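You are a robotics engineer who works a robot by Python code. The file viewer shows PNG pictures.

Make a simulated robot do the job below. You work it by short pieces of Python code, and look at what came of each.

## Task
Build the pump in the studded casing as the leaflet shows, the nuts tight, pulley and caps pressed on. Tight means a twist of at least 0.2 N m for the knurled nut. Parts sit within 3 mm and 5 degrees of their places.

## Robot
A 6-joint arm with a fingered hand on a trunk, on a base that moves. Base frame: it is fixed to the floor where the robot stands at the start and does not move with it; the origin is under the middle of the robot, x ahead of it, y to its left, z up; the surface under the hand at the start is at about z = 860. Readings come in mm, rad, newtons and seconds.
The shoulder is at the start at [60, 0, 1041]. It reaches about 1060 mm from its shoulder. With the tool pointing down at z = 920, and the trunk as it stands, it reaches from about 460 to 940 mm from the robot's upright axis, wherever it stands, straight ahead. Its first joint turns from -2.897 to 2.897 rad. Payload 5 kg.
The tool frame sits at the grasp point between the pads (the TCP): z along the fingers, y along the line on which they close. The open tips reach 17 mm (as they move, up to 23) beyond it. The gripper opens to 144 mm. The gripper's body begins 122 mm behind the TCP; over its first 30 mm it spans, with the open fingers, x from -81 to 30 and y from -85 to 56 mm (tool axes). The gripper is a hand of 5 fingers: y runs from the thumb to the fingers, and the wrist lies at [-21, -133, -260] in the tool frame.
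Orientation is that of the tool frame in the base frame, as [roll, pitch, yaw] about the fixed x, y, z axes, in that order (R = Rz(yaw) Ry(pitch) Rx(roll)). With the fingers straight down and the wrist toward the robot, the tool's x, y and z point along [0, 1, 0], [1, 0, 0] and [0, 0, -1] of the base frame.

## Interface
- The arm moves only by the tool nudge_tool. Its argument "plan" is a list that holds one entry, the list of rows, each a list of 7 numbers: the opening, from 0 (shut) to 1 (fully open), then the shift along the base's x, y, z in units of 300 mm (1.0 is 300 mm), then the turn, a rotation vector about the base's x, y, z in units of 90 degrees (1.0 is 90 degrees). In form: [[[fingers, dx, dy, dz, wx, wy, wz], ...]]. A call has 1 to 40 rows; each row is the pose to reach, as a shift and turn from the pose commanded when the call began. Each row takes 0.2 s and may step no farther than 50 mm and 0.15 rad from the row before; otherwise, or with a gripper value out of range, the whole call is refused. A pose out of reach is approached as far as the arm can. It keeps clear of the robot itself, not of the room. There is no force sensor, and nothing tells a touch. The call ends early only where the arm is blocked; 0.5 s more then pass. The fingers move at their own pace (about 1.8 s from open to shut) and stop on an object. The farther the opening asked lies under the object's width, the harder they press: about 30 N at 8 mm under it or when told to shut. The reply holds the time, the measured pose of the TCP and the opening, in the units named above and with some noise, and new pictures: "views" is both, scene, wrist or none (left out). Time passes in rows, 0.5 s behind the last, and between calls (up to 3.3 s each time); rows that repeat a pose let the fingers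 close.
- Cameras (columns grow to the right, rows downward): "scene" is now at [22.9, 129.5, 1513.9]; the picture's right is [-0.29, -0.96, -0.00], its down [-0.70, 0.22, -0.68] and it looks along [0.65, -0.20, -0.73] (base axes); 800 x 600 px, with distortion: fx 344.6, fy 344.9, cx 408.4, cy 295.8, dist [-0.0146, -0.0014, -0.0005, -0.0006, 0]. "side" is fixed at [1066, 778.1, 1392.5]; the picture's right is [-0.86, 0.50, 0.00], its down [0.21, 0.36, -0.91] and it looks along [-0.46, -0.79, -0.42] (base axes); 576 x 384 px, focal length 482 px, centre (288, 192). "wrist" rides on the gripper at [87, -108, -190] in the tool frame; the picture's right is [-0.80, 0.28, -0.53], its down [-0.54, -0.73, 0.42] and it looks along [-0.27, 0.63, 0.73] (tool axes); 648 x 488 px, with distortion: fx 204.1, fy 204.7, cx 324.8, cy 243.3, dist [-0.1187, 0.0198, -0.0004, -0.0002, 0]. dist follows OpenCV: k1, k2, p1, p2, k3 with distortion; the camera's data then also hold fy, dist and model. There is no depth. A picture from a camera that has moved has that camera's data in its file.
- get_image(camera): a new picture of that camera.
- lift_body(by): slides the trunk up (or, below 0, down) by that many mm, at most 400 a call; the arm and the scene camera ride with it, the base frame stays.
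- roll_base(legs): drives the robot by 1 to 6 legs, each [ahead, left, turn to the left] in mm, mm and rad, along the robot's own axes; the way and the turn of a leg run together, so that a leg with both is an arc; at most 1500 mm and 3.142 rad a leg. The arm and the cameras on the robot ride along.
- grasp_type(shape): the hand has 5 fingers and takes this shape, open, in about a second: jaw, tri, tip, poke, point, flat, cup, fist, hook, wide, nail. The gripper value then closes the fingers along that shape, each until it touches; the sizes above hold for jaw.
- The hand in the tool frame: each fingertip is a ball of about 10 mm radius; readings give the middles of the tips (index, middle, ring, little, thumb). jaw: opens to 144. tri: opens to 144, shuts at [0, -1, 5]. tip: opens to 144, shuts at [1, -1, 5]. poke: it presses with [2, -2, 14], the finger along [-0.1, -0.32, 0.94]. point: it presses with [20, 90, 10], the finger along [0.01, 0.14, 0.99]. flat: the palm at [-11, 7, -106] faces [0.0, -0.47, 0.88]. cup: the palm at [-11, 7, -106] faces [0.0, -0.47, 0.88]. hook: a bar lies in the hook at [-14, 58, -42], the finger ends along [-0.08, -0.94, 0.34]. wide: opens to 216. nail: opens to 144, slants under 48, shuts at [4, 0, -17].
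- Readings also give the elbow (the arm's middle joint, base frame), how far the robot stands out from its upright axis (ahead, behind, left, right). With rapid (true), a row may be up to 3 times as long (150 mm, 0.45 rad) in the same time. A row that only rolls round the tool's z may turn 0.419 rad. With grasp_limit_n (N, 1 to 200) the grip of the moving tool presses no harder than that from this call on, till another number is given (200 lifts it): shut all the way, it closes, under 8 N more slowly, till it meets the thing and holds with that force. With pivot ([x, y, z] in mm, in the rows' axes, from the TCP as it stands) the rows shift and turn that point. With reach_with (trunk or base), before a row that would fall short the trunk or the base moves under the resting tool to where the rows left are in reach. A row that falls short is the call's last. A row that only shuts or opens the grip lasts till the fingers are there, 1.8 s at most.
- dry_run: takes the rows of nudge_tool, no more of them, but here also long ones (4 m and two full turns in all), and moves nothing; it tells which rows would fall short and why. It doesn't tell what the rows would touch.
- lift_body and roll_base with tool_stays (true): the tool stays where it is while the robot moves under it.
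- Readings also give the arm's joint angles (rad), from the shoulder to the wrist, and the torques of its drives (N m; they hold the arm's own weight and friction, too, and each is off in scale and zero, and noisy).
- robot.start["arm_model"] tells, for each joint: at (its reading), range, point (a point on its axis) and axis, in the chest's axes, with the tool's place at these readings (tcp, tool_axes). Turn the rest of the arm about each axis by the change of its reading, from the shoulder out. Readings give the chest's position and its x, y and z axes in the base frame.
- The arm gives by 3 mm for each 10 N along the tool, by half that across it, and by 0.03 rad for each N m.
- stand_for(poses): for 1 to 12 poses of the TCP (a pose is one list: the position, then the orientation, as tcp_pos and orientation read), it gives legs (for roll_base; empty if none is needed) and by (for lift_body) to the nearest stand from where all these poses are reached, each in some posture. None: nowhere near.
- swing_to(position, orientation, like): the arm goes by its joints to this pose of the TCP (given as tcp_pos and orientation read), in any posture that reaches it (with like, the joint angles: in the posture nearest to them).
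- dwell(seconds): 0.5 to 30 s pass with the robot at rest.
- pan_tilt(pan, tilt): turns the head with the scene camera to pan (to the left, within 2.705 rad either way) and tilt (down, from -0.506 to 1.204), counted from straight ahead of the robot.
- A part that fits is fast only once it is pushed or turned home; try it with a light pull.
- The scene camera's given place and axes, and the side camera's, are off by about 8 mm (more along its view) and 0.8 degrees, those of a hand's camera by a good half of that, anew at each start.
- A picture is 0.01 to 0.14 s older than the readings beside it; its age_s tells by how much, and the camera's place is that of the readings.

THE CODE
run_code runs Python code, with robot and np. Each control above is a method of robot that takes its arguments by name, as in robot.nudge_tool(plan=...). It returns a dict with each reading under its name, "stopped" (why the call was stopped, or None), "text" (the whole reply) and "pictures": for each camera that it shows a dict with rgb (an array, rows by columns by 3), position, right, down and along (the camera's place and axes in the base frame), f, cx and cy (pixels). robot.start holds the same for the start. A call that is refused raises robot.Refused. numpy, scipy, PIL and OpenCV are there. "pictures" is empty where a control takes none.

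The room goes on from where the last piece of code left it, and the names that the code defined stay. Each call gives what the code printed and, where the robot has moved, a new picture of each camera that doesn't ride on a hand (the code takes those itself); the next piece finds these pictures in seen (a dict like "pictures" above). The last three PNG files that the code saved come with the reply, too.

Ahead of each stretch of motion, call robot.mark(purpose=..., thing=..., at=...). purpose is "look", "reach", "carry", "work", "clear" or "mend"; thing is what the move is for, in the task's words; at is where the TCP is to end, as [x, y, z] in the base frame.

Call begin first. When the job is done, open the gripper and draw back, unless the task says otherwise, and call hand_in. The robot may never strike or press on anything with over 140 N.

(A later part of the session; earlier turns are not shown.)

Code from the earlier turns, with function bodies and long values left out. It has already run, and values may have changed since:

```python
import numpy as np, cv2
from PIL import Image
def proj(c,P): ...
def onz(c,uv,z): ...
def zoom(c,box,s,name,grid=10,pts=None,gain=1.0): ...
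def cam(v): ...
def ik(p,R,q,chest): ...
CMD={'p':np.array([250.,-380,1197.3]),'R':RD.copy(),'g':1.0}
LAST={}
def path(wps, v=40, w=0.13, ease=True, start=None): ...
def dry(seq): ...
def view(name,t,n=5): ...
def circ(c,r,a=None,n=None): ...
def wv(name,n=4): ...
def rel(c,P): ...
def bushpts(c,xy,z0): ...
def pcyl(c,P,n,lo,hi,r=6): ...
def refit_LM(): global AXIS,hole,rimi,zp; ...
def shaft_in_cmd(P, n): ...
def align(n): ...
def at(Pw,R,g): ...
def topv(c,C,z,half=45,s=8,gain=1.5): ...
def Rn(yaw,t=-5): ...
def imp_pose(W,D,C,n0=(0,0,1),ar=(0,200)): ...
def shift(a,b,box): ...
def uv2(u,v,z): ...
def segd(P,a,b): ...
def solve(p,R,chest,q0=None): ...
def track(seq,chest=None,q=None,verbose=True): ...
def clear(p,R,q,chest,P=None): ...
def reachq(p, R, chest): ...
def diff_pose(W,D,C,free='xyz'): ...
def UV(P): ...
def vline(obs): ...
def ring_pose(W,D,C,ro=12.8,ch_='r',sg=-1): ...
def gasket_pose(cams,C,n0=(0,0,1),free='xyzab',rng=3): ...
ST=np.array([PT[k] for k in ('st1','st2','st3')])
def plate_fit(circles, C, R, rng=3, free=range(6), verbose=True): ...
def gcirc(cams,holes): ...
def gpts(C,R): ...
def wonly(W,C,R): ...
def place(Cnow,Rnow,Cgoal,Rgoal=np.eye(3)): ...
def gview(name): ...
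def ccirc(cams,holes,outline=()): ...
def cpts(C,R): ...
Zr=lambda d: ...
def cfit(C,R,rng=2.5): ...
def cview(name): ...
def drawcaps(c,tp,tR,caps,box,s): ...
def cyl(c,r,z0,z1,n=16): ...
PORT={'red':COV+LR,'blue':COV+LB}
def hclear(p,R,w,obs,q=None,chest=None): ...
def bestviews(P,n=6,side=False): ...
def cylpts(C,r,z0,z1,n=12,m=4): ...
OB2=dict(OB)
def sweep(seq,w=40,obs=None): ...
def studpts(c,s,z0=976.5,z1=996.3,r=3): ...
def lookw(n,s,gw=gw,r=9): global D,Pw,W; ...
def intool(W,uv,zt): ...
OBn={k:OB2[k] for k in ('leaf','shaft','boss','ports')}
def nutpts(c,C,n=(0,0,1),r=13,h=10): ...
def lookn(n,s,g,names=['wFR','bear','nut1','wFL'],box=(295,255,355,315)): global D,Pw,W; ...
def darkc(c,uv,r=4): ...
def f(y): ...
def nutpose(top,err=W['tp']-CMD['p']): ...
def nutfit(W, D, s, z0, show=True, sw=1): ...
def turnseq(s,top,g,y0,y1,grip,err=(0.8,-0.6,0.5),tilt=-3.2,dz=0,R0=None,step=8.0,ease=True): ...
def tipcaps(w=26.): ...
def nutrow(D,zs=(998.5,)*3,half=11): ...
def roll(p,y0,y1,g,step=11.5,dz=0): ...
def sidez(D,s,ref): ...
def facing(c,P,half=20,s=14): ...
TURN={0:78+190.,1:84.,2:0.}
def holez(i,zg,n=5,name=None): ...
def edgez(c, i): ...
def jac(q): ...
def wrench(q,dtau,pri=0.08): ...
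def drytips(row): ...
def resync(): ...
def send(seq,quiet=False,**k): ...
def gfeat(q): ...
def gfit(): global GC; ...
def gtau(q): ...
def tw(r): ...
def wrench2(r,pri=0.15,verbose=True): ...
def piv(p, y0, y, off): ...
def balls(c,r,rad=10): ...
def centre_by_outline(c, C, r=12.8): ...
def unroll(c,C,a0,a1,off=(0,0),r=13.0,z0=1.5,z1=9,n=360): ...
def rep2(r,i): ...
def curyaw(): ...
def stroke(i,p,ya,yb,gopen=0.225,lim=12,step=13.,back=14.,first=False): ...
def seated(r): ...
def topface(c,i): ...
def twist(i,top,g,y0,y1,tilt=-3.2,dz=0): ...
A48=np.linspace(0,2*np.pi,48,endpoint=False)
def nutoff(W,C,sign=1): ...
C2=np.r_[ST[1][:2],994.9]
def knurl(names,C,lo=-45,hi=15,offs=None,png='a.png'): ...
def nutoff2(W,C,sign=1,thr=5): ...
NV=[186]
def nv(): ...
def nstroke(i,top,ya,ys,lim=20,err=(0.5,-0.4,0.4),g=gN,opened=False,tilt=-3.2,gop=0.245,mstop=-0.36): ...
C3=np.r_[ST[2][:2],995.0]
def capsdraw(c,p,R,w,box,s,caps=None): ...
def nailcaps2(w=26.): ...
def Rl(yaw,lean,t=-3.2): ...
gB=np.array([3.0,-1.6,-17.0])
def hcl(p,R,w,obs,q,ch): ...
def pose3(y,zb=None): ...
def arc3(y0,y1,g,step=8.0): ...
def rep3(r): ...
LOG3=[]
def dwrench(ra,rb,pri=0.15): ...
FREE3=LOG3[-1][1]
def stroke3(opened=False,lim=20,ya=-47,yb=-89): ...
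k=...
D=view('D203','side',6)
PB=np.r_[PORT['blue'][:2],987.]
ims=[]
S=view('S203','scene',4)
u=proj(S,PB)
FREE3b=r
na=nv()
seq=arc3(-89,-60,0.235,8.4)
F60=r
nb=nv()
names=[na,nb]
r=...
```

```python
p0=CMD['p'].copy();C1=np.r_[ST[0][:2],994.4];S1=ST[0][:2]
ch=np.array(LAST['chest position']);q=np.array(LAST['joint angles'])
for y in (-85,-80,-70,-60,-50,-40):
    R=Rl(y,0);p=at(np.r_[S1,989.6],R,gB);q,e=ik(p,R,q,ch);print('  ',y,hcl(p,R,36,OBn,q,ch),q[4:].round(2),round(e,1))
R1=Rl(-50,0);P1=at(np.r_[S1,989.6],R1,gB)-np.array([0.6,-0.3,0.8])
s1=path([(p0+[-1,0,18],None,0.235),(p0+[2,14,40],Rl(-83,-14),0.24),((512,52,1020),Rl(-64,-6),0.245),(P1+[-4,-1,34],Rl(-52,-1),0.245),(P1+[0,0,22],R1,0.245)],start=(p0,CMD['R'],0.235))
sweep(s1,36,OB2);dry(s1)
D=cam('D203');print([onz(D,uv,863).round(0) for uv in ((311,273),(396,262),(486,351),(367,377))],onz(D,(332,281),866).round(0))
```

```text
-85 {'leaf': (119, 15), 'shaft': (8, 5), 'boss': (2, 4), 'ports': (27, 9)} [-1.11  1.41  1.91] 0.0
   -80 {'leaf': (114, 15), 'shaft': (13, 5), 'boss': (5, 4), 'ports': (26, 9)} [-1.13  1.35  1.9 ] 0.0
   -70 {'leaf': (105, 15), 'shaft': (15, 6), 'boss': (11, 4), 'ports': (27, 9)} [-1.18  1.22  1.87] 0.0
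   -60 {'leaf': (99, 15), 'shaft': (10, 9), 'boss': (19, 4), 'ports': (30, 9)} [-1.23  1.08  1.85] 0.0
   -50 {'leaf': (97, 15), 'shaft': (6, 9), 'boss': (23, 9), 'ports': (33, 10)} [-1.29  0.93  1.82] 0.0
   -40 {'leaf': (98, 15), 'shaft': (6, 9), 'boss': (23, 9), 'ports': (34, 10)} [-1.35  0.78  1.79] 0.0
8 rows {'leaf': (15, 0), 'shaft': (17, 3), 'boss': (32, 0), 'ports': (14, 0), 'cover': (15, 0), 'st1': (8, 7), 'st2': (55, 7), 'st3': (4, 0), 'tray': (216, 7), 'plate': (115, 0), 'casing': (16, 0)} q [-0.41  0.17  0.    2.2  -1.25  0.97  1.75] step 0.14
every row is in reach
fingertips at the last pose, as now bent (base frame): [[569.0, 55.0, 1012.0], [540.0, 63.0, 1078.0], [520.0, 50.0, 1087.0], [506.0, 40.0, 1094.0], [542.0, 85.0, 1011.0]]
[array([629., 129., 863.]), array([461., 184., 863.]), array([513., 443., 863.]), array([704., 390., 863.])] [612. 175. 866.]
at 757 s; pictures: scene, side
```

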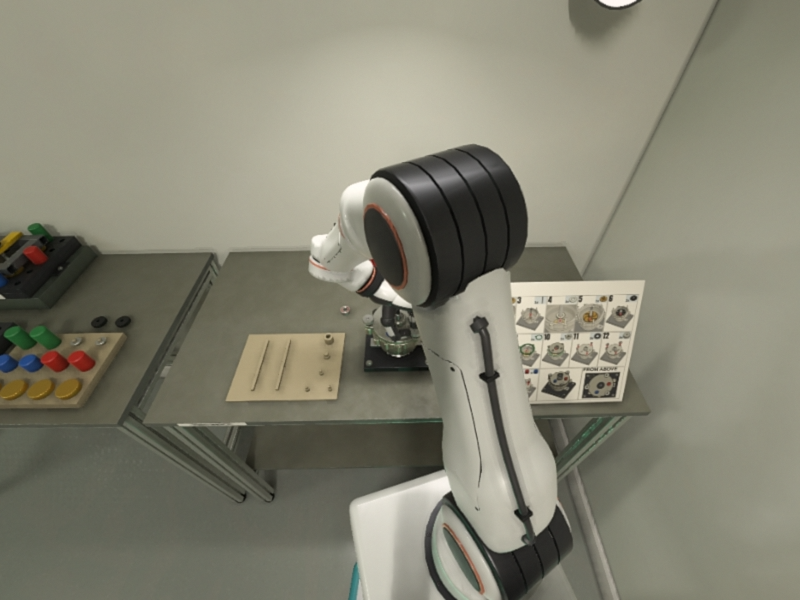

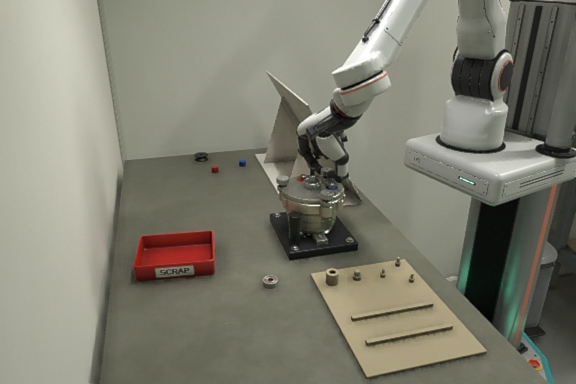

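```python
L1=-6
def pose1(y,E=np.array([0.7,-0.3,0.8])):
    R=Rl(y,L1);return at(np.r_[S1,989.9],R,gB)-E,R
q=np.array(LAST['joint angles'])
for y in (-52,-65,-78):
    p,R=pose1(y);q,e=ik(p,R,q,ch);print('  ',y,hcl(p,R,36,OBn,q,ch))
P1,R1=pose1(-52)
robot.mark(purpose='clear',thing='knurled nut on stud 3',at=[float(x) for x in p0+[-1,0,18]])
r=send([(p0,CMD['R'],0.235)],True);print(r['finger_gap'])
s1=path([(p0+[-1,0,18],None,0.235),(p0+[2,14,40],Rl(-83,-15),0.24),((512,52,1020),Rl(-66,-10),0.245),(P1+[-4,-1,35],Rl(-54,L1),0.245),(P1+[0,0,23],R1,0.245)])
sweep(s1,36,OB2)
robot.mark(purpose='reach',thing='knurled nut on stud 1: second round',at=[float(x) for x in P1])
r=send(s1,True);rep2(r,0)
n=nv();W=wv(n,6);D=view('D'+n[1:],'side',5)
o,k=nutoff2(W,C1,sign=0,thr=8);Pm=onz(W,proj(W,C1)+o,C1[2]);print(o,k,'nut seen at',Pm,'pinch middle',W['tp']+W['tR']@gB)
u=proj(W,C1);zoom(W,(u[0]-40,u[1]-40,u[0]+40,u[1]+40),10,'a.png',gain=1.5,pts=proj(W,circ(C1,13,A48)));Image.fromarray(W['rgb']).resize((1296,976)).save('b.png')
```

```text
-52 {'leaf': (106, 15), 'shaft': (10, 9), 'boss': (25, 4), 'ports': (37, 10)}
   -65 {'leaf': (109, 15), 'shaft': (15, 9), 'boss': (15, 4), 'ports': (33, 9)}
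   -78 {'leaf': (116, 15), 'shaft': (16, 6), 'boss': (6, 4), 'ports': (31, 9)}
35.7
8 rows {'leaf': (15, 0), 'shaft': (16, 3), 'boss': (32, 0), 'ports': (14, 0), 'cover': (14, 0), 'st1': (9, 7), 'st2': (55, 7), 'st3': (3, 0), 'tray': (217, 7), 'plate': (114, 0), 'casing': (15, 0)} q [-0.42  0.24  0.    2.1  -1.22  1.11  1.61] step 0.12
t 760.3 turns 5.01 err [-0.5  0.4  0.7] gap 35.7 index [3.6, 28.5, -15.9] thumb [3.4, -28.9, -18.2]   F [ 0.5 -0.9  0.2] M [0.08 0.07 0.05] Mz 0.05 +- 0.05 chi 1.5
W208 tool [552.14  65.27 995.87] err [0.23 0.46 0.25] rot [0.1  0.36 0.22] cam-reading [ 1.47  0.14 -0.86]
[ 1.26 -1.31] 60 nut seen at [555.45  66.87 994.4 ] pinch middle [ 554.4    70.18 1012.34]
at 760 s; pictures: scene, side, a.png, b.png
```

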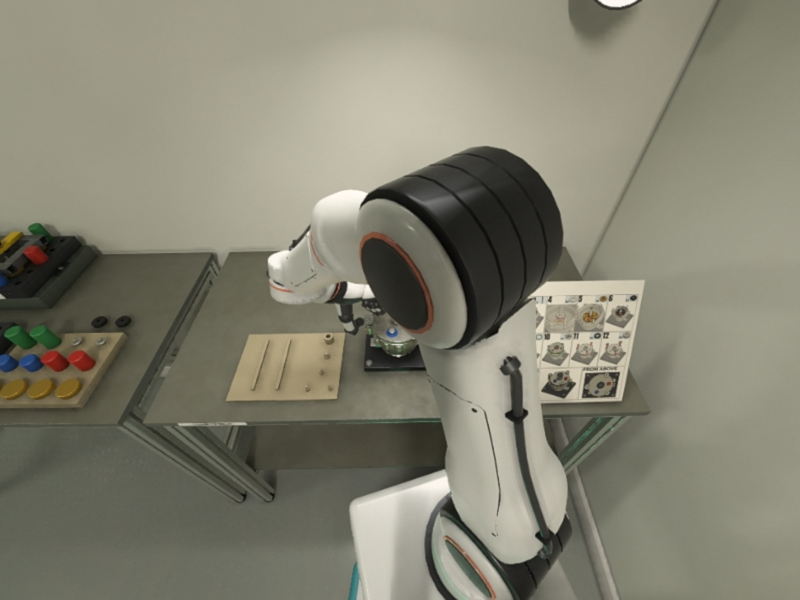

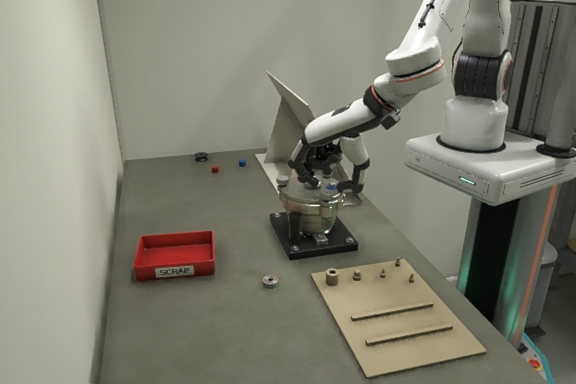

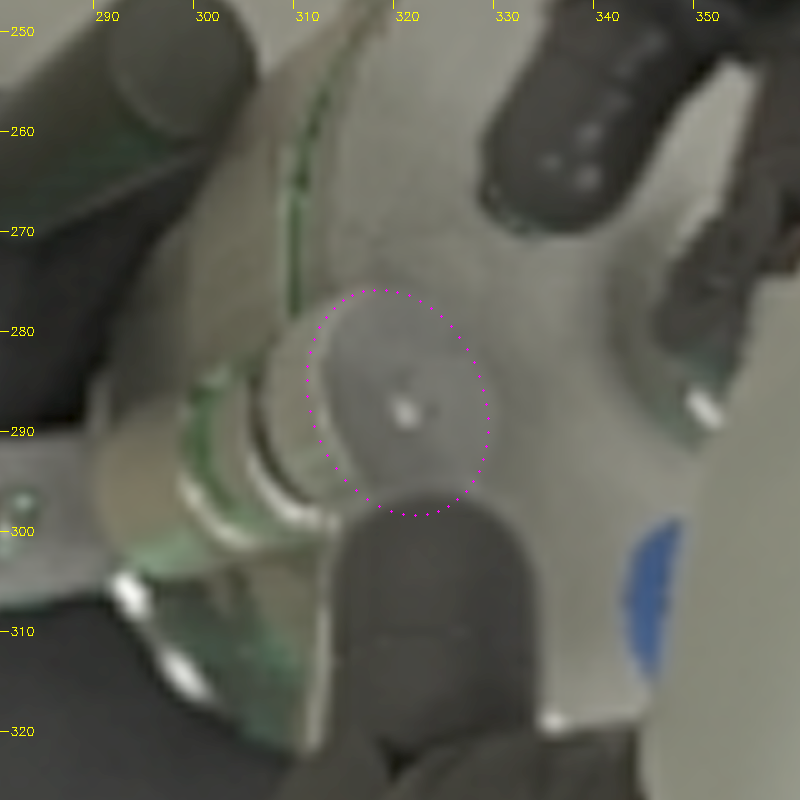

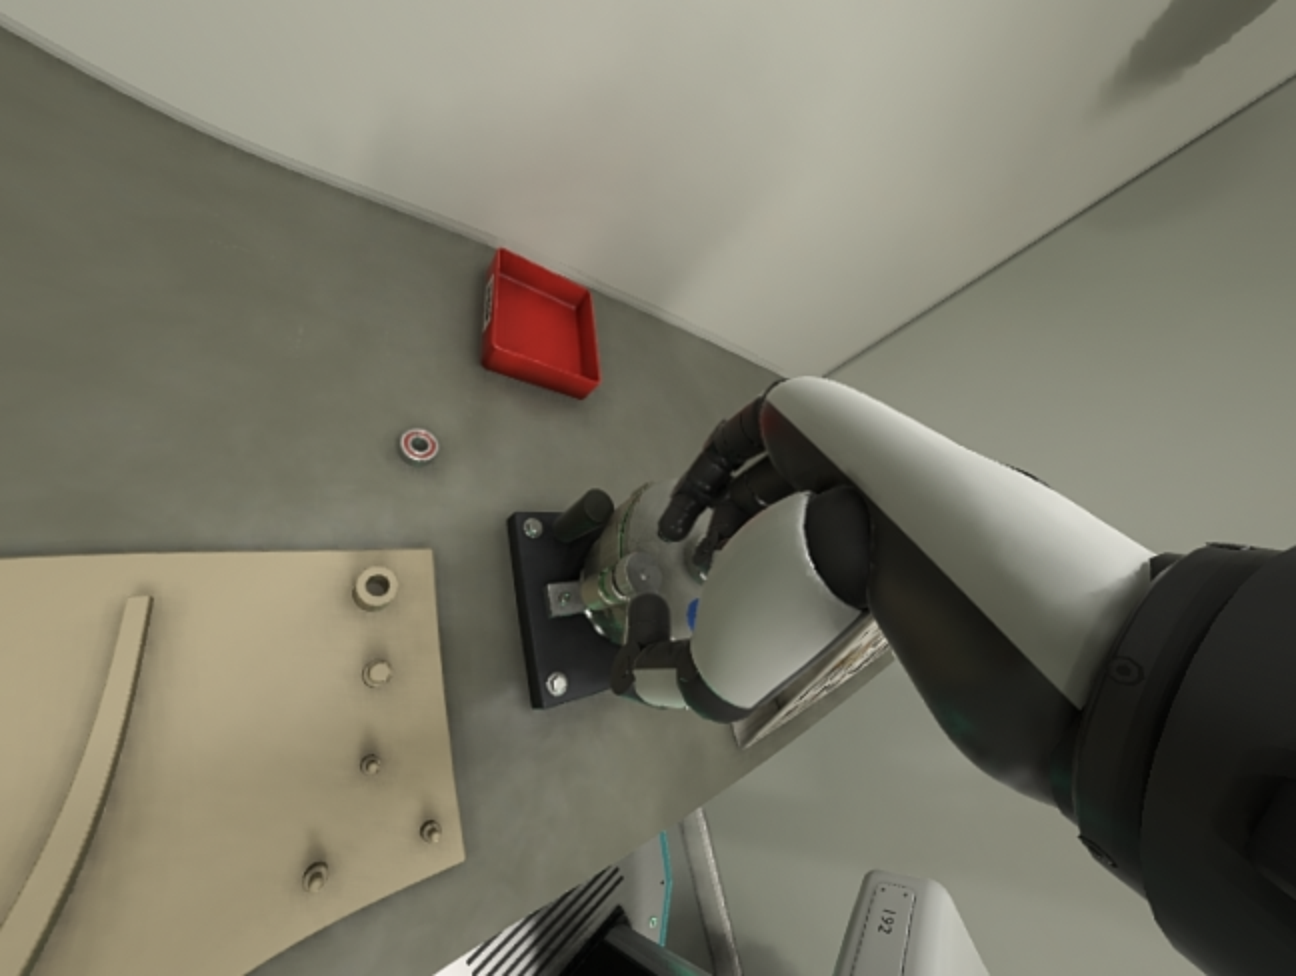

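```python
E1=np.array([0.3,1.2,0.8])
def arc1(y0,y1,g,step=7.5):
    n=max(1,int(np.ceil(abs(y1-y0)/step)));wt=np.ones(n+1);wt[0]=wt[-1]=0.5
    return [pose1(y0+(y1-y0)*f,E1)+(g,) for f in np.cumsum(wt)/wt.sum()]
r=send(path([(pose1(-52,E1)[0],None,None)],v=10),True);w0=rep2(r,0);F52=r;names=[nv()];wv(names[0],5)
if np.linalg.norm(w0[:3])<3.5:
    robot.mark(purpose='work',thing='knurled nut on stud 1: tighten',at=[float(x) for x in CMD['p']])
    r=send([(CMD['p'],CMD['R'],0.0)]*2,True,grasp_limit_n=22);rep2(r,0)
    for y0,y1 in((-52,-65),(-65,-77)):
        r=send(arc1(y0,y1,0.0),True);TURN[0]+=y0-y1;rep2(r,0);w=dwrench(r,F52);names.append(nv());wv(names[-1],5)
        if np.linalg.norm(w[:3])>7 or w[5]<-0.36: break
    knurl(names,C1,lo=-40,hi=10)
```

```text
t 761.8 turns 5.01 err [ 2.  -0.4  0.8] gap 35.7 index [3.6, 28.5, -15.9] thumb [3.4, -28.9, -18.2]   F [-0.2  0.  -0.4] M [-0.08 -0.05  0.04] Mz 0.04 +- 0.05 chi 1.5
W209 tool [554.5   63.19 972.81] err [ 2.19 -0.12  0.18] rot [0.24 0.13 0.08] cam-reading [ 0.4   0.58 -1.19]
t 763.7 turns 5.01 err [ 1.6 -0.1  0.6] gap 19.4 index [4.3, 17.9, -16.0] thumb [2.5, -23.0, -17.6]   F [-0.1 -1.   1.3] M [0.06 0.07 0.07] Mz 0.07 +- 0.05 chi 2.8
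t 764.8 turns 5.05 err [ 0.1 -0.2  0.7] gap 18.3 index [4.4, 16.8, -16.5] thumb [1.5, -24.4, -17.4]   F [-1.  -0.7  0.9] M [ 0.01  0.03 -0.03] Mz -0.03 +- 0.05 chi 3.7
  diff F [-0.8 -0.5  1.2] M [ 0.01  0.04 -0.08] about the nut -0.09 +- 0.08 chi 2.6
W210 tool [551.81  63.68 972.82] err [ 0.56 -0.25  0.2 ] rot [0.05 0.06 0.26] cam-reading [ 0.83 -0.04 -0.97]
t 765.7 turns 5.08 err [0.8 0.4 0.2] gap 17.9 index [5.2, 15.7, -16.2] thumb [0.8, -24.3, -18.3]   F [ 0.5 -0.9  0.7] M [ 0.07  0.03 -0.11] Mz -0.11 +- 0.06 chi 2.8
  diff F [ 0.7 -0.7  0.9] M [ 0.03  0.04 -0.17] about the nut -0.17 +- 0.08 chi 2.5
W211 tool [552.23  65.55 973.39] err [1.8  0.86 0.77] rot [ 0.11 -0.28  0.58] cam-reading [2.05 0.9  1.18]
W209 [ 1.57 -1.44] 47 az 85.9 amp 0.33 phase 3.9
W210 [ 1.86 -0.28] 41 az 73.6 amp 0.27 phase -0.9
W211 [ 0.98 -0.31] 44 az 62.0 amp 0.08 phase -0.6
at 766 s; pictures: scene, side, a.png, b.png
```

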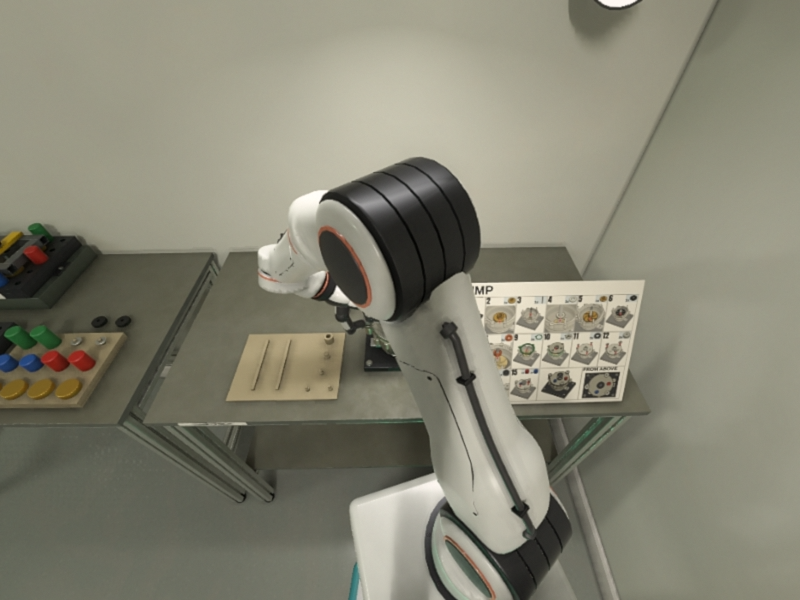

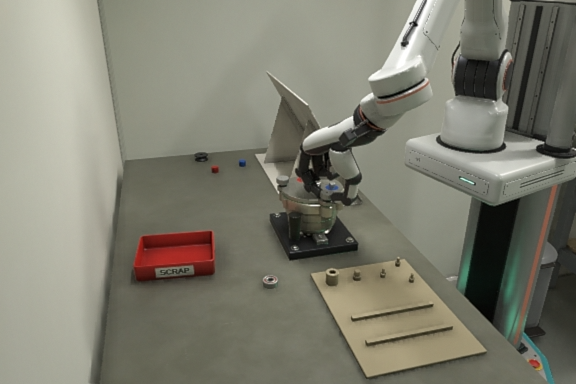

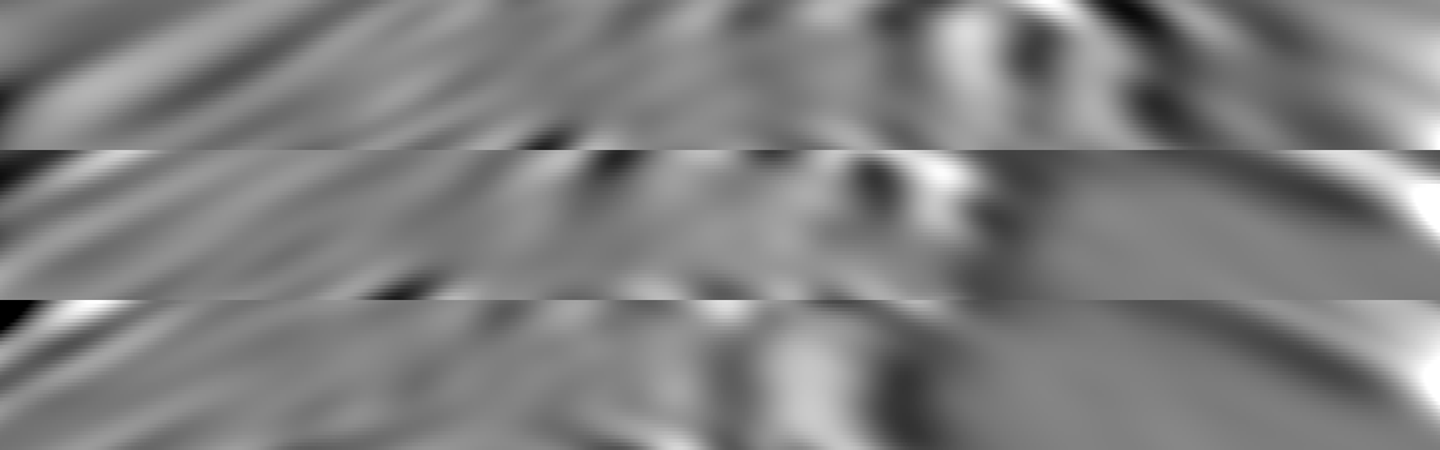

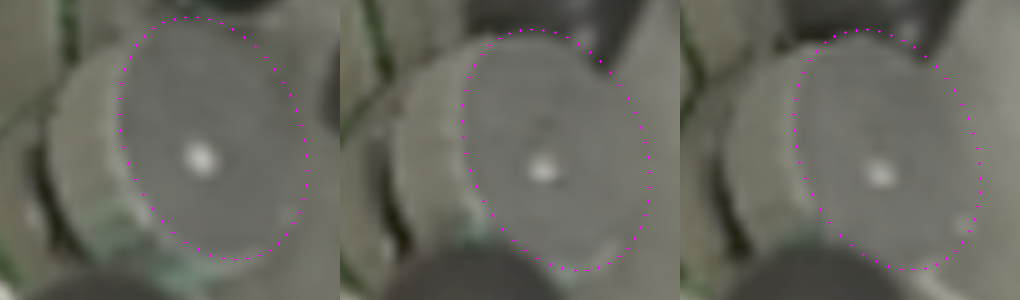

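```python
for L in (-6,-12):
    q=np.array(LAST['joint angles'])
    for y in (-80,-60,-45,-35,-25,-15,-5):
        R=Rl(y,L);p=at(np.r_[S1,989.9],R,gB);q,e=ik(p,R,q,ch);print(L,y,hcl(p,R,36,OBn,q,ch),q.round(2),round(e,1))
ims=[]
for n in names:
    W=cam(n);u=proj(W,C1);g=W['rgb'].astype(float);lo,hi=np.percentile(g[int(u[1])-8:int(u[1])+8,int(u[0])-14:int(u[0])-6].mean(2),[2,98])
    ims.append(zoom(np.clip((g-lo+8)/(hi-lo+16)*255,0,255).astype(np.uint8),(u[0]-20,u[1]-15,u[0]+14,u[1]+17),14,None,grid=0))
Image.fromarray(np.hstack(ims)).save('a.png')
```

```text
-6 -80 {'leaf': (118, 15), 'shaft': (16, 6), 'boss': (5, 4), 'ports': (32, 9)} [-0.42  0.43  0.    1.88 -1.12  1.45  1.75] 0.0
-6 -60 {'leaf': (107, 15), 'shaft': (13, 9), 'boss': (19, 4), 'ports': (35, 9)} [-0.43  0.32  0.    2.05 -1.2   1.19  1.69] 0.0
-6 -45 {'leaf': (106, 15), 'shaft': (10, 9), 'boss': (28, 9), 'ports': (39, 10)} [-0.41  0.24  0.    2.17 -1.28  0.97  1.65] 0.0
-6 -35 {'leaf': (109, 15), 'shaft': (13, 9), 'boss': (28, 9), 'ports': (40, 10)} [-0.39  0.19  0.    2.24 -1.33  0.82  1.63] 0.0
-6 -25 {'leaf': (115, 15), 'shaft': (17, 11), 'boss': (30, 9), 'ports': (41, 10)} [-0.35  0.14  0.    2.3  -1.4   0.67  1.61] 0.0
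-6 -15 {'leaf': (120, 15), 'shaft': (19, 12), 'boss': (33, 9), 'ports': (39, 0)} [-0.29  0.11  0.    2.34 -1.48  0.5   1.59] 0.0
-6 -5 {'leaf': (120, 15), 'shaft': (21, 12), 'boss': (35, 10), 'ports': (33, 1)} [-0.23  0.08  0.    2.38 -1.57  0.33  1.59] 0.0
-12 -80 {'leaf': (122, 15), 'shaft': (17, 6), 'boss': (5, 4), 'ports': (36, 9)} [-0.41  0.49  0.    1.79 -1.12  1.56  1.6 ] 0.0
-12 -60 {'leaf': (116, 15), 'shaft': (16, 9), 'boss': (20, 4), 'ports': (40, 9)} [-0.44  0.38  0.    1.97 -1.19  1.3   1.55] 0.0
-12 -45 {'leaf': (116, 15), 'shaft': (15, 9), 'boss': (31, 3), 'ports': (44, 10)} [-0.43  0.29  0.    2.09 -1.26  1.09  1.52] 0.0
-12 -35 {'leaf': (120, 15), 'shaft': (18, 9), 'boss': (33, 9), 'ports': (45, 10)} [-0.42  0.24  0.    2.17 -1.32  0.95  1.5 ] 0.0
-12 -25 {'leaf': (125, 15), 'shaft': (23, 9), 'boss': (35, 9), 'ports': (44, 0)} [-0.39  0.19  0.    2.24 -1.38  0.79  1.49] 0.0
-12 -15 {'leaf': (131, 15), 'shaft': (26, 11), 'boss': (38, 9), 'ports': (39, 0)} [-0.35  0.14  0.    2.3  -1.46  0.63  1.48] 0.0
-12 -5 {'leaf': (133, 15), 'shaft': (29, 12), 'boss': (40, 10), 'ports': (33, 1)} [-0.29  0.11  0.    2.35 -1.55  0.46  1.48] 0.0
at 766 s; pictures: a.png
```

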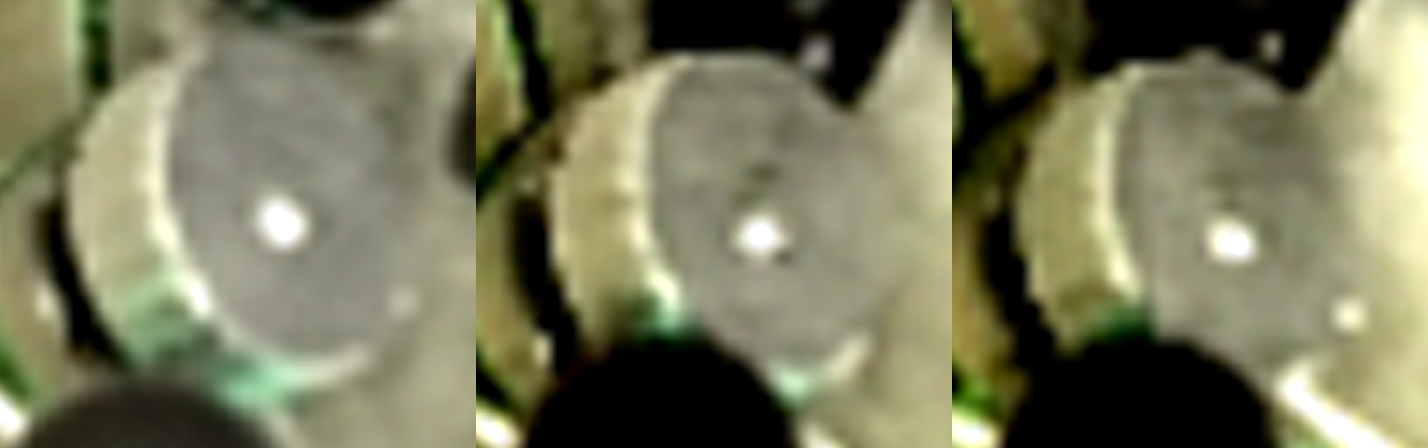

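```python
E1=np.array([0.8,0.8,0.8])
r=send([(CMD['p'],CMD['R'],0.235)],True);rep2(r,0);F77=r
seq=arc1(-77,-22,0.235,8.4);r=send(seq,True);rep2(r,0);F22=r;names=[nv()];wv(names[0],5)
r=send([(CMD['p'],CMD['R'],0.0)]*2+arc1(-22,-44.5,0.0),True,grasp_limit_n=22);TURN[0]+=22.5;rep2(r,0);w=dwrench(r,F22);names.append(nv());wv(names[-1],5)
for y0,y1 in((-44.5,-67),(-67,-77)):
    if np.linalg.norm(w[:3])>7 or w[5]<-0.4: break
    r=send(arc1(y0,y1,0.0),True);TURN[0]+=y0-y1;rep2(r,0);w=dwrench(r,F77);names.append(nv());wv(names[-1],5)
knurl(names,C1,lo=-30,hi=20)
```

```text
t 767.2 turns 5.08 err [ 0.6 -0.1 -0.1] gap 34.8 index [2.5, 26.9, -15.9] thumb [2.0, -29.2, -18.0]   F [-0.3 -0.4 -0.2] M [-0.01  0.    0.04] Mz 0.04 +- 0.06 chi 1.0
t 769.2 turns 5.08 err [ 1.6 -0.1 -0.4] gap 34.2 index [3.0, 27.8, -15.4] thumb [2.2, -28.4, -17.4]   F [ 0.9 -0.5 -1.1] M [-0.02 -0.04  0.04] Mz 0.04 +- 0.05 chi 1.1
W212 tool [556.27  62.8  972.73] err [ 1.71 -0.49  0.11] rot [0.26 0.27 0.24] cam-reading [ 0.14 -0.8   1.07]
t 771.9 turns 5.14 err [ 1.5 -1.2  1.3] gap 17.5 index [4.0, 16.9, -15.1] thumb [-0.1, -24.1, -17.6]   F [-1.8  0.7  0.8] M [-0.04 -0.01 -0.19] Mz -0.19 +- 0.05 chi 3.9
  diff F [-2.5  1.4  1.6] M [-0.03  0.03 -0.24] about the nut -0.25 +- 0.08 chi 3.0
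W213 tool [554.43  63.3  973.33] err [ 1.96 -0.17  0.71] rot [0.31 0.   0.38] cam-reading [ 0.86  2.01 -1.14]
t 773.2 turns 5.21 err [-2.2 -1.3  0.3] gap 17.5 index [4.5, 17.2, -16.2] thumb [0.0, -23.4, -18.5]   F [ 4.9  5.8 -0.5] M [ 0.12  0.09 -0.06] Mz -0.06 +- 0.05 chi 4.8
  diff F [ 5.1  6.4 -0.5] M [ 0.01  0.05 -0.11] about the nut -0.11 +- 0.08 chi 3.0
W214 tool [549.08  62.34 972.37] err [-1.53 -2.1  -0.25] rot [ 0.33 -0.22  0.35] cam-reading [ 1.36 -1.52 -1.05]
W212 [ 1.31 -0.62] 63 az 116.7 amp 0.27 phase -7.4
W213 [ 1.19 -0.17] 40 az 94.2 amp 0.19 phase 1.5
W214 [ 1.33 -0.38] 37 az 72.7 amp 0.25 phase 0.3
at 773 s; pictures: scene, side, a.png, b.png
```

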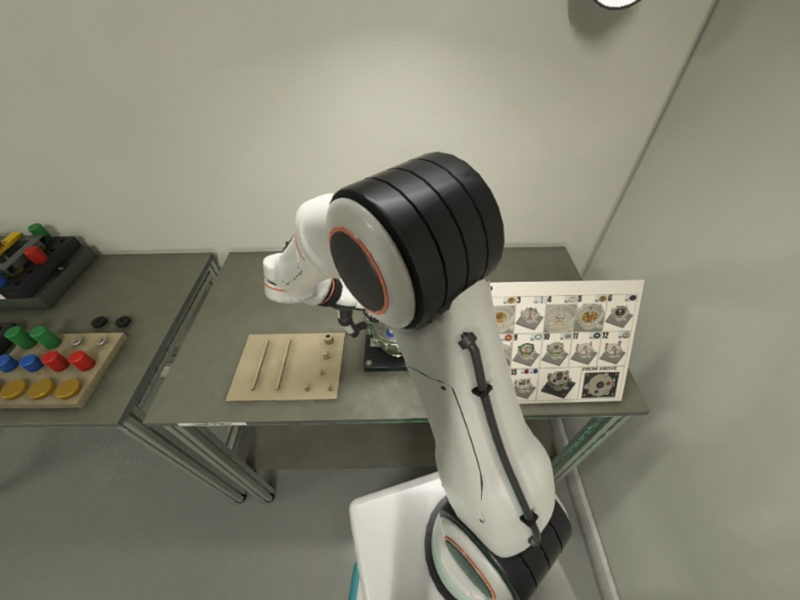

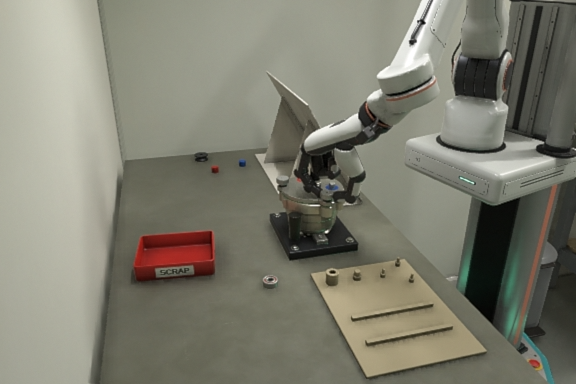

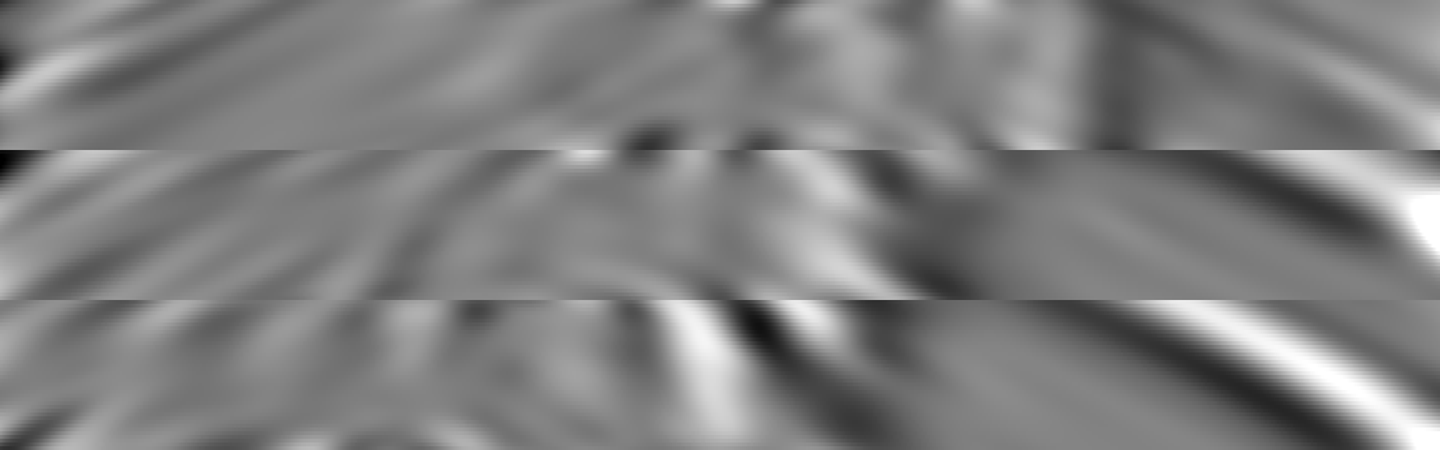

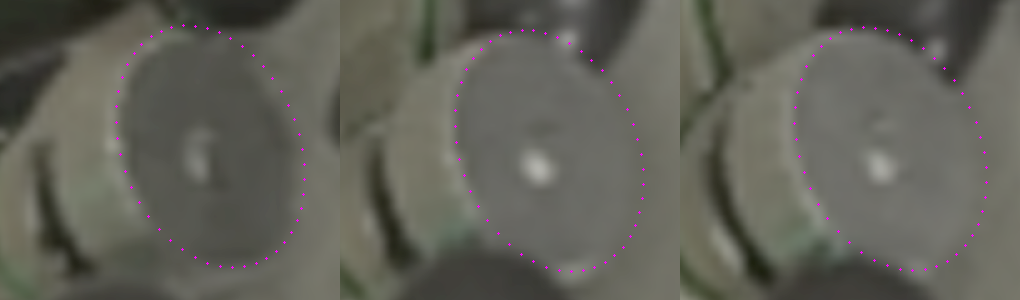

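```python
def nutintool(n,C,o=None,dz=-4.5):
    W=cam(n)
    if o is None: o,k=nutoff2(W,C)
    P=onz(W,proj(W,C)+o,C[2])+[0,0,dz];return rel(W,P).round(1)
for n,C_,o in (('W164',C1,(-0.99,0.25)),('W165',C1,(-1.22,-0.33)),('W166',C1,(-0.06,0.34)),('W167',C1,(-0.81,0.61)),('W190',C2,None),('W191',C2,None),('W192',C2,None),('W193',C2,None),('W205',C3,None),('W206',C3,(0.5,-0.7)),('W207',C3,(0.5,-1)),('W209',C1,None),('W210',C1,None),('W211',C1,None),('W212',C1,None),('W213',C1,None),('W214',C1,None)):
    print(n,nutintool(n,C_,None if o is None else np.array(o)))
```

```text
W164 [  3.   -3.1 -18.1]
W165 [  3.   -2.5 -18. ]
W166 [  3.   -2.8 -17.3]
W167 [  7.6  -4.  -17.3]
W190 [  1.9  -2.2 -18.6]
W191 [  0.8  -0.6 -18. ]
W192 [  1.8  -1.8 -17.4]
W193 [  1.5  -0.6 -17.6]
W205 [  2.1   0.2 -15.5]
W206 [  1.1  -1.3 -16.4]
W207 [ -1.4  -0.6 -15.4]
W209 [  0.9  -1.1 -17.4]
W210 [  1.2  -1.3 -17.4]
W211 [  0.6  -1.2 -16.7]
W212 [  2.5  -1.3 -17.6]
W213 [  1.6  -2.1 -16.9]
W214 [  4.8  -1.9 -18.2]
at 773 s; pictures: none, as the robot has not moved
```

```python
def poseN(S,y,lean,gx,zb,E):
    R=Rl(y,lean);return at(np.r_[S,zb],R,np.array([gx,-1.6,-17.]))-E,R
def arcN(S,y0,y1,g,lean,gx0,gx1,zb,E,step=7.5):
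    n=max(1,int(np.ceil(abs(y1-y0)/step)));wt=np.ones(n+1);wt[0]=wt[-1]=0.5
    return [poseN(S,y0+(y1-y0)*f,lean,gx0+(gx1-gx0)*f,zb,E)+(g,) for f in np.cumsum(wt)/wt.sum()]
seq=[(CMD['p'],CMD['R'],0.235)]+arcN(S1,-67,-28,0.235,L1,3.0,1.3,989.6,E1,8.4)
r=send(seq,True);rep2(r,0);F28=r;names=[nv()];wv(names[0],5);print(nutintool(names[-1],C1))
r=send([(CMD['p'],CMD['R'],0.0)]*2+arcN(S1,-28,-50.5,0.0,L1,1.3,0.3,989.6,E1),True,grasp_limit_n=24);TURN[0]+=22.5;rep2(r,0);w=dwrench(r,F28);names.append(nv());wv(names[-1],5);print(nutintool(names[-1],C1))
for y0,y1 in((-50.5,-64),(-64,-77)):
    if np.linalg.norm(w[:3])>8 or w[5]<-0.42: break
    r=send(arcN(S1,y0,y1,0.0,L1,0.3,0.3,989.6,E1),True);TURN[0]+=y0-y1;rep2(r,0);w=dwrench(r,F77);names.append(nv());wv(names[-1],5);print(nutintool(names[-1],C1))
knurl(names,C1,lo=-30,hi=20)
```

```text
t 775.8 turns 5.21 err [-0.2 -1.7  0.7] gap 34.5 index [3.5, 27.3, -15.8] thumb [3.0, -28.7, -17.7]   F [ 0.6 -0.6 -0.1] M [0.01 0.02 0.07] Mz 0.07 +- 0.05 chi 0.3
W215 tool [554.4   63.6  972.09] err [-0.4  -1.14 -0.06] rot [-0.03  0.43  0.36] cam-reading [-0.4   1.21 -1.42]
[  1.   -0.2 -18.1]
t 778.4 turns 5.27 err [1.6 0.9 1. ] gap 17.5 index [4.8, 17.0, -16.5] thumb [-3.6, -22.7, -17.4]   F [0.6 0.6 0.5] M [-0.01  0.   -0.23] Mz -0.23 +- 0.05 chi 2.9
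  diff F [0.5 1.1 0.3] M [-0.02  0.01 -0.31] about the nut -0.31 +- 0.08 chi 1.6
W216 tool [555.97  66.49 972.16] err [1.96 1.13 0.12] rot [ 0.3  -0.29  0.69] cam-reading [ 0.74  0.38 -1.68]
[ -1.   -0.1 -17.8]
t 779.2 turns 5.31 err [3.7 1.6 0.7] gap 17.6 index [3.6, 16.3, -17.6] thumb [3.0, -22.9, -20.3]   F [-7.1 -3.8  3.6] M [-0.06 -0.01 -0.3 ] Mz -0.30 +- 0.05 chi 4.8
  diff F [-6.7 -3.5  3.8] M [-0.02  0.03 -0.35] about the nut -0.37 +- 0.08 chi 2.7
W217 tool [557.8   67.1  972.34] err [4.55 1.65 0.3 ] rot [0.1  0.07 0.63] cam-reading [ 1.79  0.2  -0.71]
[ -5.9  -3.2 -17.2]
W215 [1.91 0.16] 42 az 110.8 amp 0.28 phase 4.1
W216 [ 0.56 -1.42] 40 az 88.0 amp 0.40 phase 6.0
W217 [1.54 1.69] 34 az 73.3 amp 0.46 phase 2.1
at 779 s; pictures: scene, side, a.png, b.png
```

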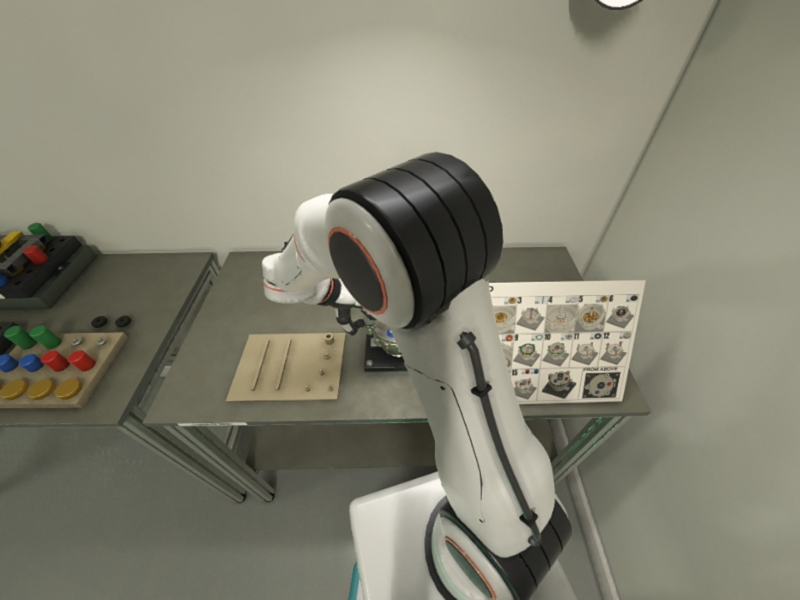

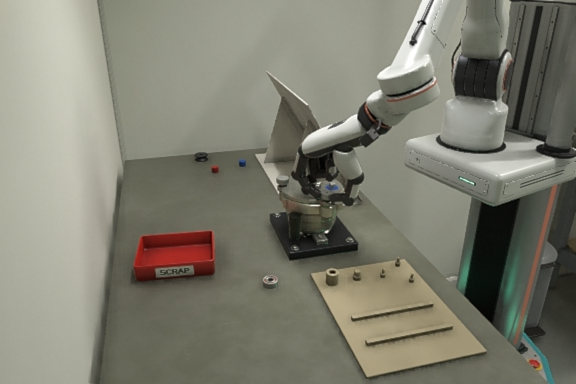

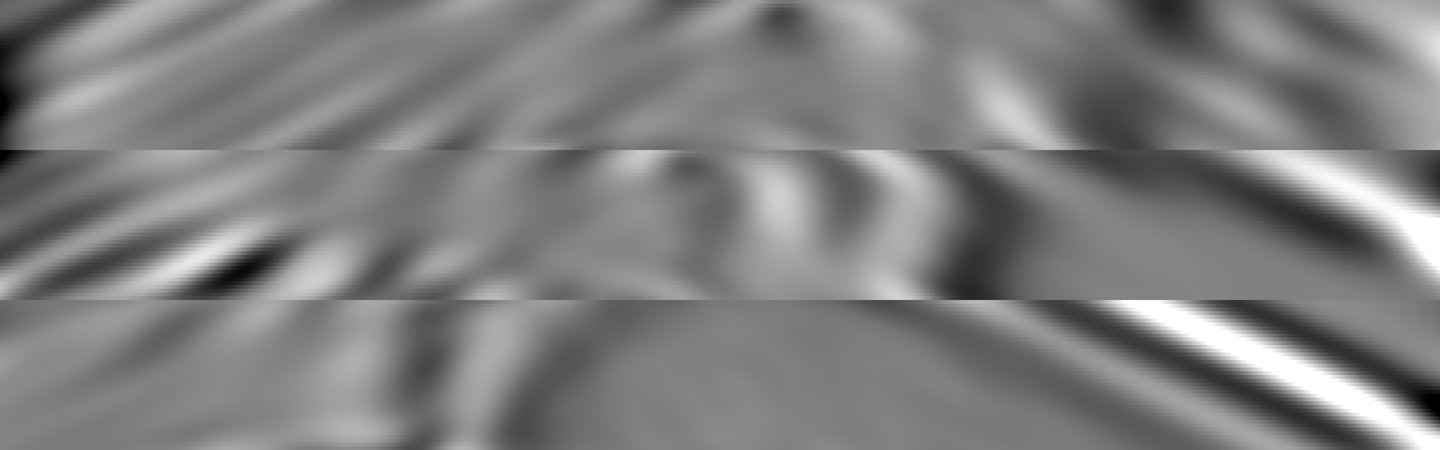

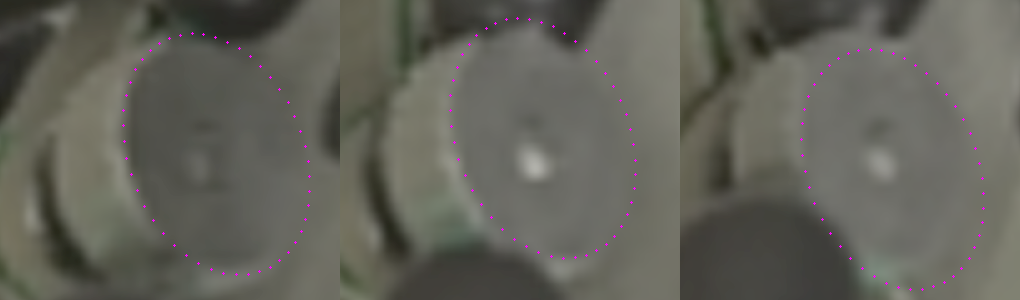

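```python
p0=CMD['p'].copy();S2=ST[1][:2];E2=np.array([0.6,-0.3,0.8])
P2,R2=poseN(S2,-92,0,1.5,989.7,E2)
robot.mark(purpose='clear',thing='knurled nut on stud 1',at=[float(x) for x in p0+[0,0,18]])
r=send([(p0,CMD['R'],0.24)],True);rep2(r,0)
s1=path([(p0+[1,1,18],None,0.24),(p0+[16,-2,42],Rl(-68,-5),0.24),((596,20,1018),Rl(-80,-2),0.245),(P2+[2,5,36],Rl(-90,0),0.245),(P2+[0,0,23],R2,0.245)])
sweep(s1,36,OB2)
robot.mark(purpose='reach',thing='knurled nut on stud 2: second round',at=[float(x) for x in P2])
r=send(s1,True);rep2(r,1)
n=nv();W=wv(n,6)
o,k=nutoff2(W,C2);Pm=onz(W,proj(W,C2)+o,C2[2]);print(o,k,'nut seen at',Pm,'pinch middle',W['tp']+W['tR']@np.array([1.5,-1.6,-17]))
u=proj(W,C2);zoom(W,(u[0]-40,u[1]-40,u[0]+40,u[1]+40),10,'a.png',gain=1.5,pts=proj(W,circ(C2,13,A48))+o)
```

```text
t 780.7 turns 5.31 err [ 0.9 -0.8  0.4] gap 35.9 index [2.5, 27.5, -16.2] thumb [3.2, -28.8, -17.9]   F [ 0.2 -0.6 -0.3] M [0.05 0.04 0.04] Mz 0.04 +- 0.05 chi 2.3
7 rows {'leaf': (39, 6), 'shaft': (22, 0), 'boss': (23, 0), 'ports': (45, 0), 'cover': (15, 0), 'st1': (3, 0), 'st2': (9, 6), 'st3': (64, 6), 'tray': (183, 6), 'plate': (111, 0), 'casing': (15, 0)} q [-0.2   0.43  0.    1.82 -1.14  1.42  1.8 ] step 0.08
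t 782.6 turns 5.05 err [ 1.9 -0.3  0.7] gap 34.8 index [2.5, 27.5, -16.2] thumb [3.2, -28.8, -17.9]   F [-0.4  0.2  0. ] M [-0.07  0.    0.04] Mz 0.04 +- 0.06 chi 0.9
W218 tool [594.42 -40.5  995.68] err [1.92 0.29 0.66] rot [-0.06 -0.24  0.13] cam-reading [ 0.03  1.2  -0.04]
[1.21 0.29] 51 nut seen at [593.1  -39.04 994.9 ] pinch middle [ 595.93  -37.99 1012.57]
at 783 s; pictures: scene, side, a.png
```

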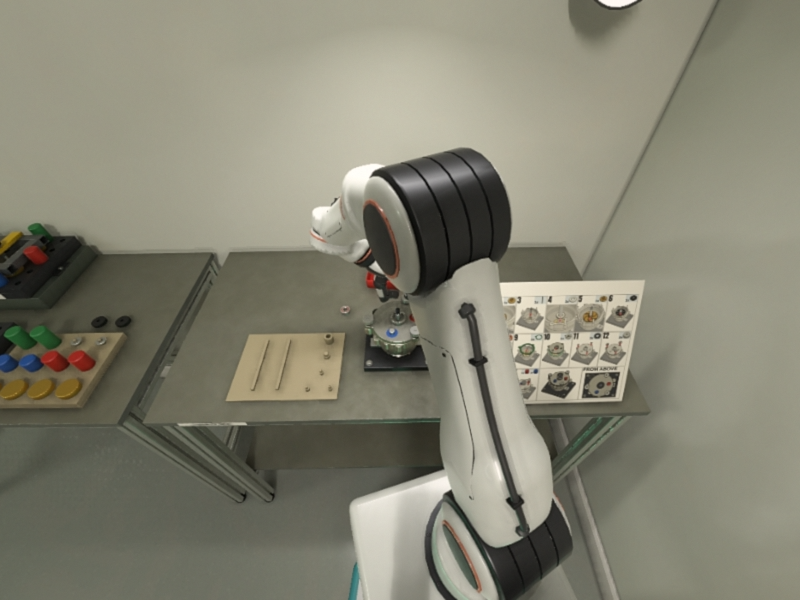

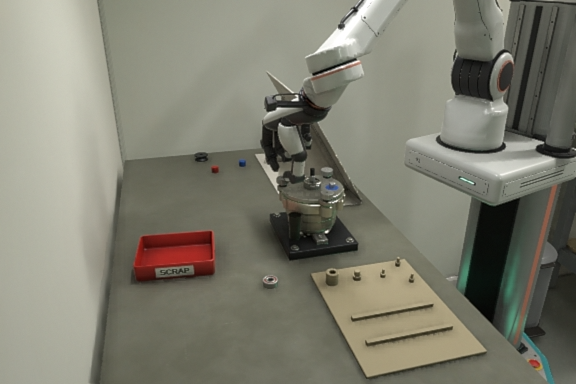

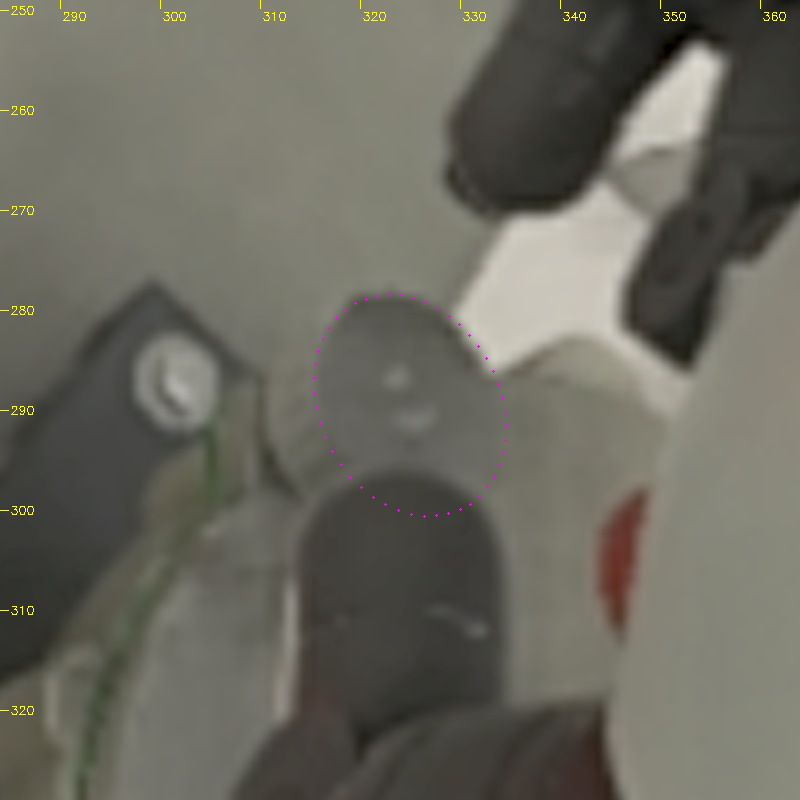

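```python
E2=np.array([1.7,0.0,0.8])
r=send(path([(poseN(S2,-92,0,1.5,989.7,E2)[0],None,None)],v=10),True);w0=rep2(r,1);F92=r;names=[nv()];wv(names[0],5);print(nutintool(names[-1],C2))
robot.mark(purpose='work',thing='knurled nut on stud 2: tighten',at=[float(x) for x in CMD['p']])
r=send([(CMD['p'],CMD['R'],0.0)]*2+arcN(S2,-92,-114.5,0.0,0,1.5,0.8,989.7,E2),True,grasp_limit_n=24);TURN[1]+=22.5;rep2(r,1);w=dwrench(r,F92);names.append(nv());wv(names[-1],5);print(nutintool(names[-1],C2))
for y0,y1 in((-114.5,-128),(-128,-141)):
    if np.linalg.norm(w[:3])>8 or w[5]<-0.40: break
    r=send(arcN(S2,y0,y1,0.0,0,0.8,0.8,989.7,E2),True);TURN[1]+=y0-y1;rep2(r,1);w=dwrench(r,F92);names.append(nv());wv(names[-1],5);print(nutintool(names[-1],C2))
knurl(names,C2,lo=-45,hi=5)
```

```text
t 784.5 turns 5.05 err [ 0.1 -0.5  0.9] gap 35.0 index [2.5, 27.5, -16.2] thumb [3.2, -28.8, -17.9]   F [ 0.4  0.2 -0.9] M [-0.09 -0.01 -0.03] Mz -0.03 +- 0.06 chi 1.6
W219 tool [592.54 -41.29 972.5 ] err [ 1.15 -0.2   0.49] rot [ 0.06 -0.1   0.18] cam-reading [ 2.08  0.61 -0.79]
[  0.8  -2.  -18. ]
t 789.8 turns 5.11 err [ 5.4 -4.3  1.8] gap 11.7 index [4.6, 11.4, -17.0] thumb [5.4, -18.8, -18.8]   F [-12.2   6.4  -0.9] M [ 0.01 -0.01 -0.1 ] Mz -0.10 +- 0.06 chi 0.7
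  diff F [-12.5   6.4  -0.1] M [ 0.02  0.01 -0.09] about the nut -0.13 +- 0.09 chi 1.1
W220 tool [596.69 -44.1  973.94] err [ 5.49 -3.52  1.93] rot [-0.08 -0.27  0.13] cam-reading [0.17 1.59 0.28]
[ -5.   -5.3 -16.8]
W219 [0.93 0.8 ] 44 az 51.6 amp 0.75 phase 1.3
W220 [0.29 2.06] 47 az 27.0 amp 0.10 phase 2.4
at 790 s; pictures: scene, side, a.png, b.png
```

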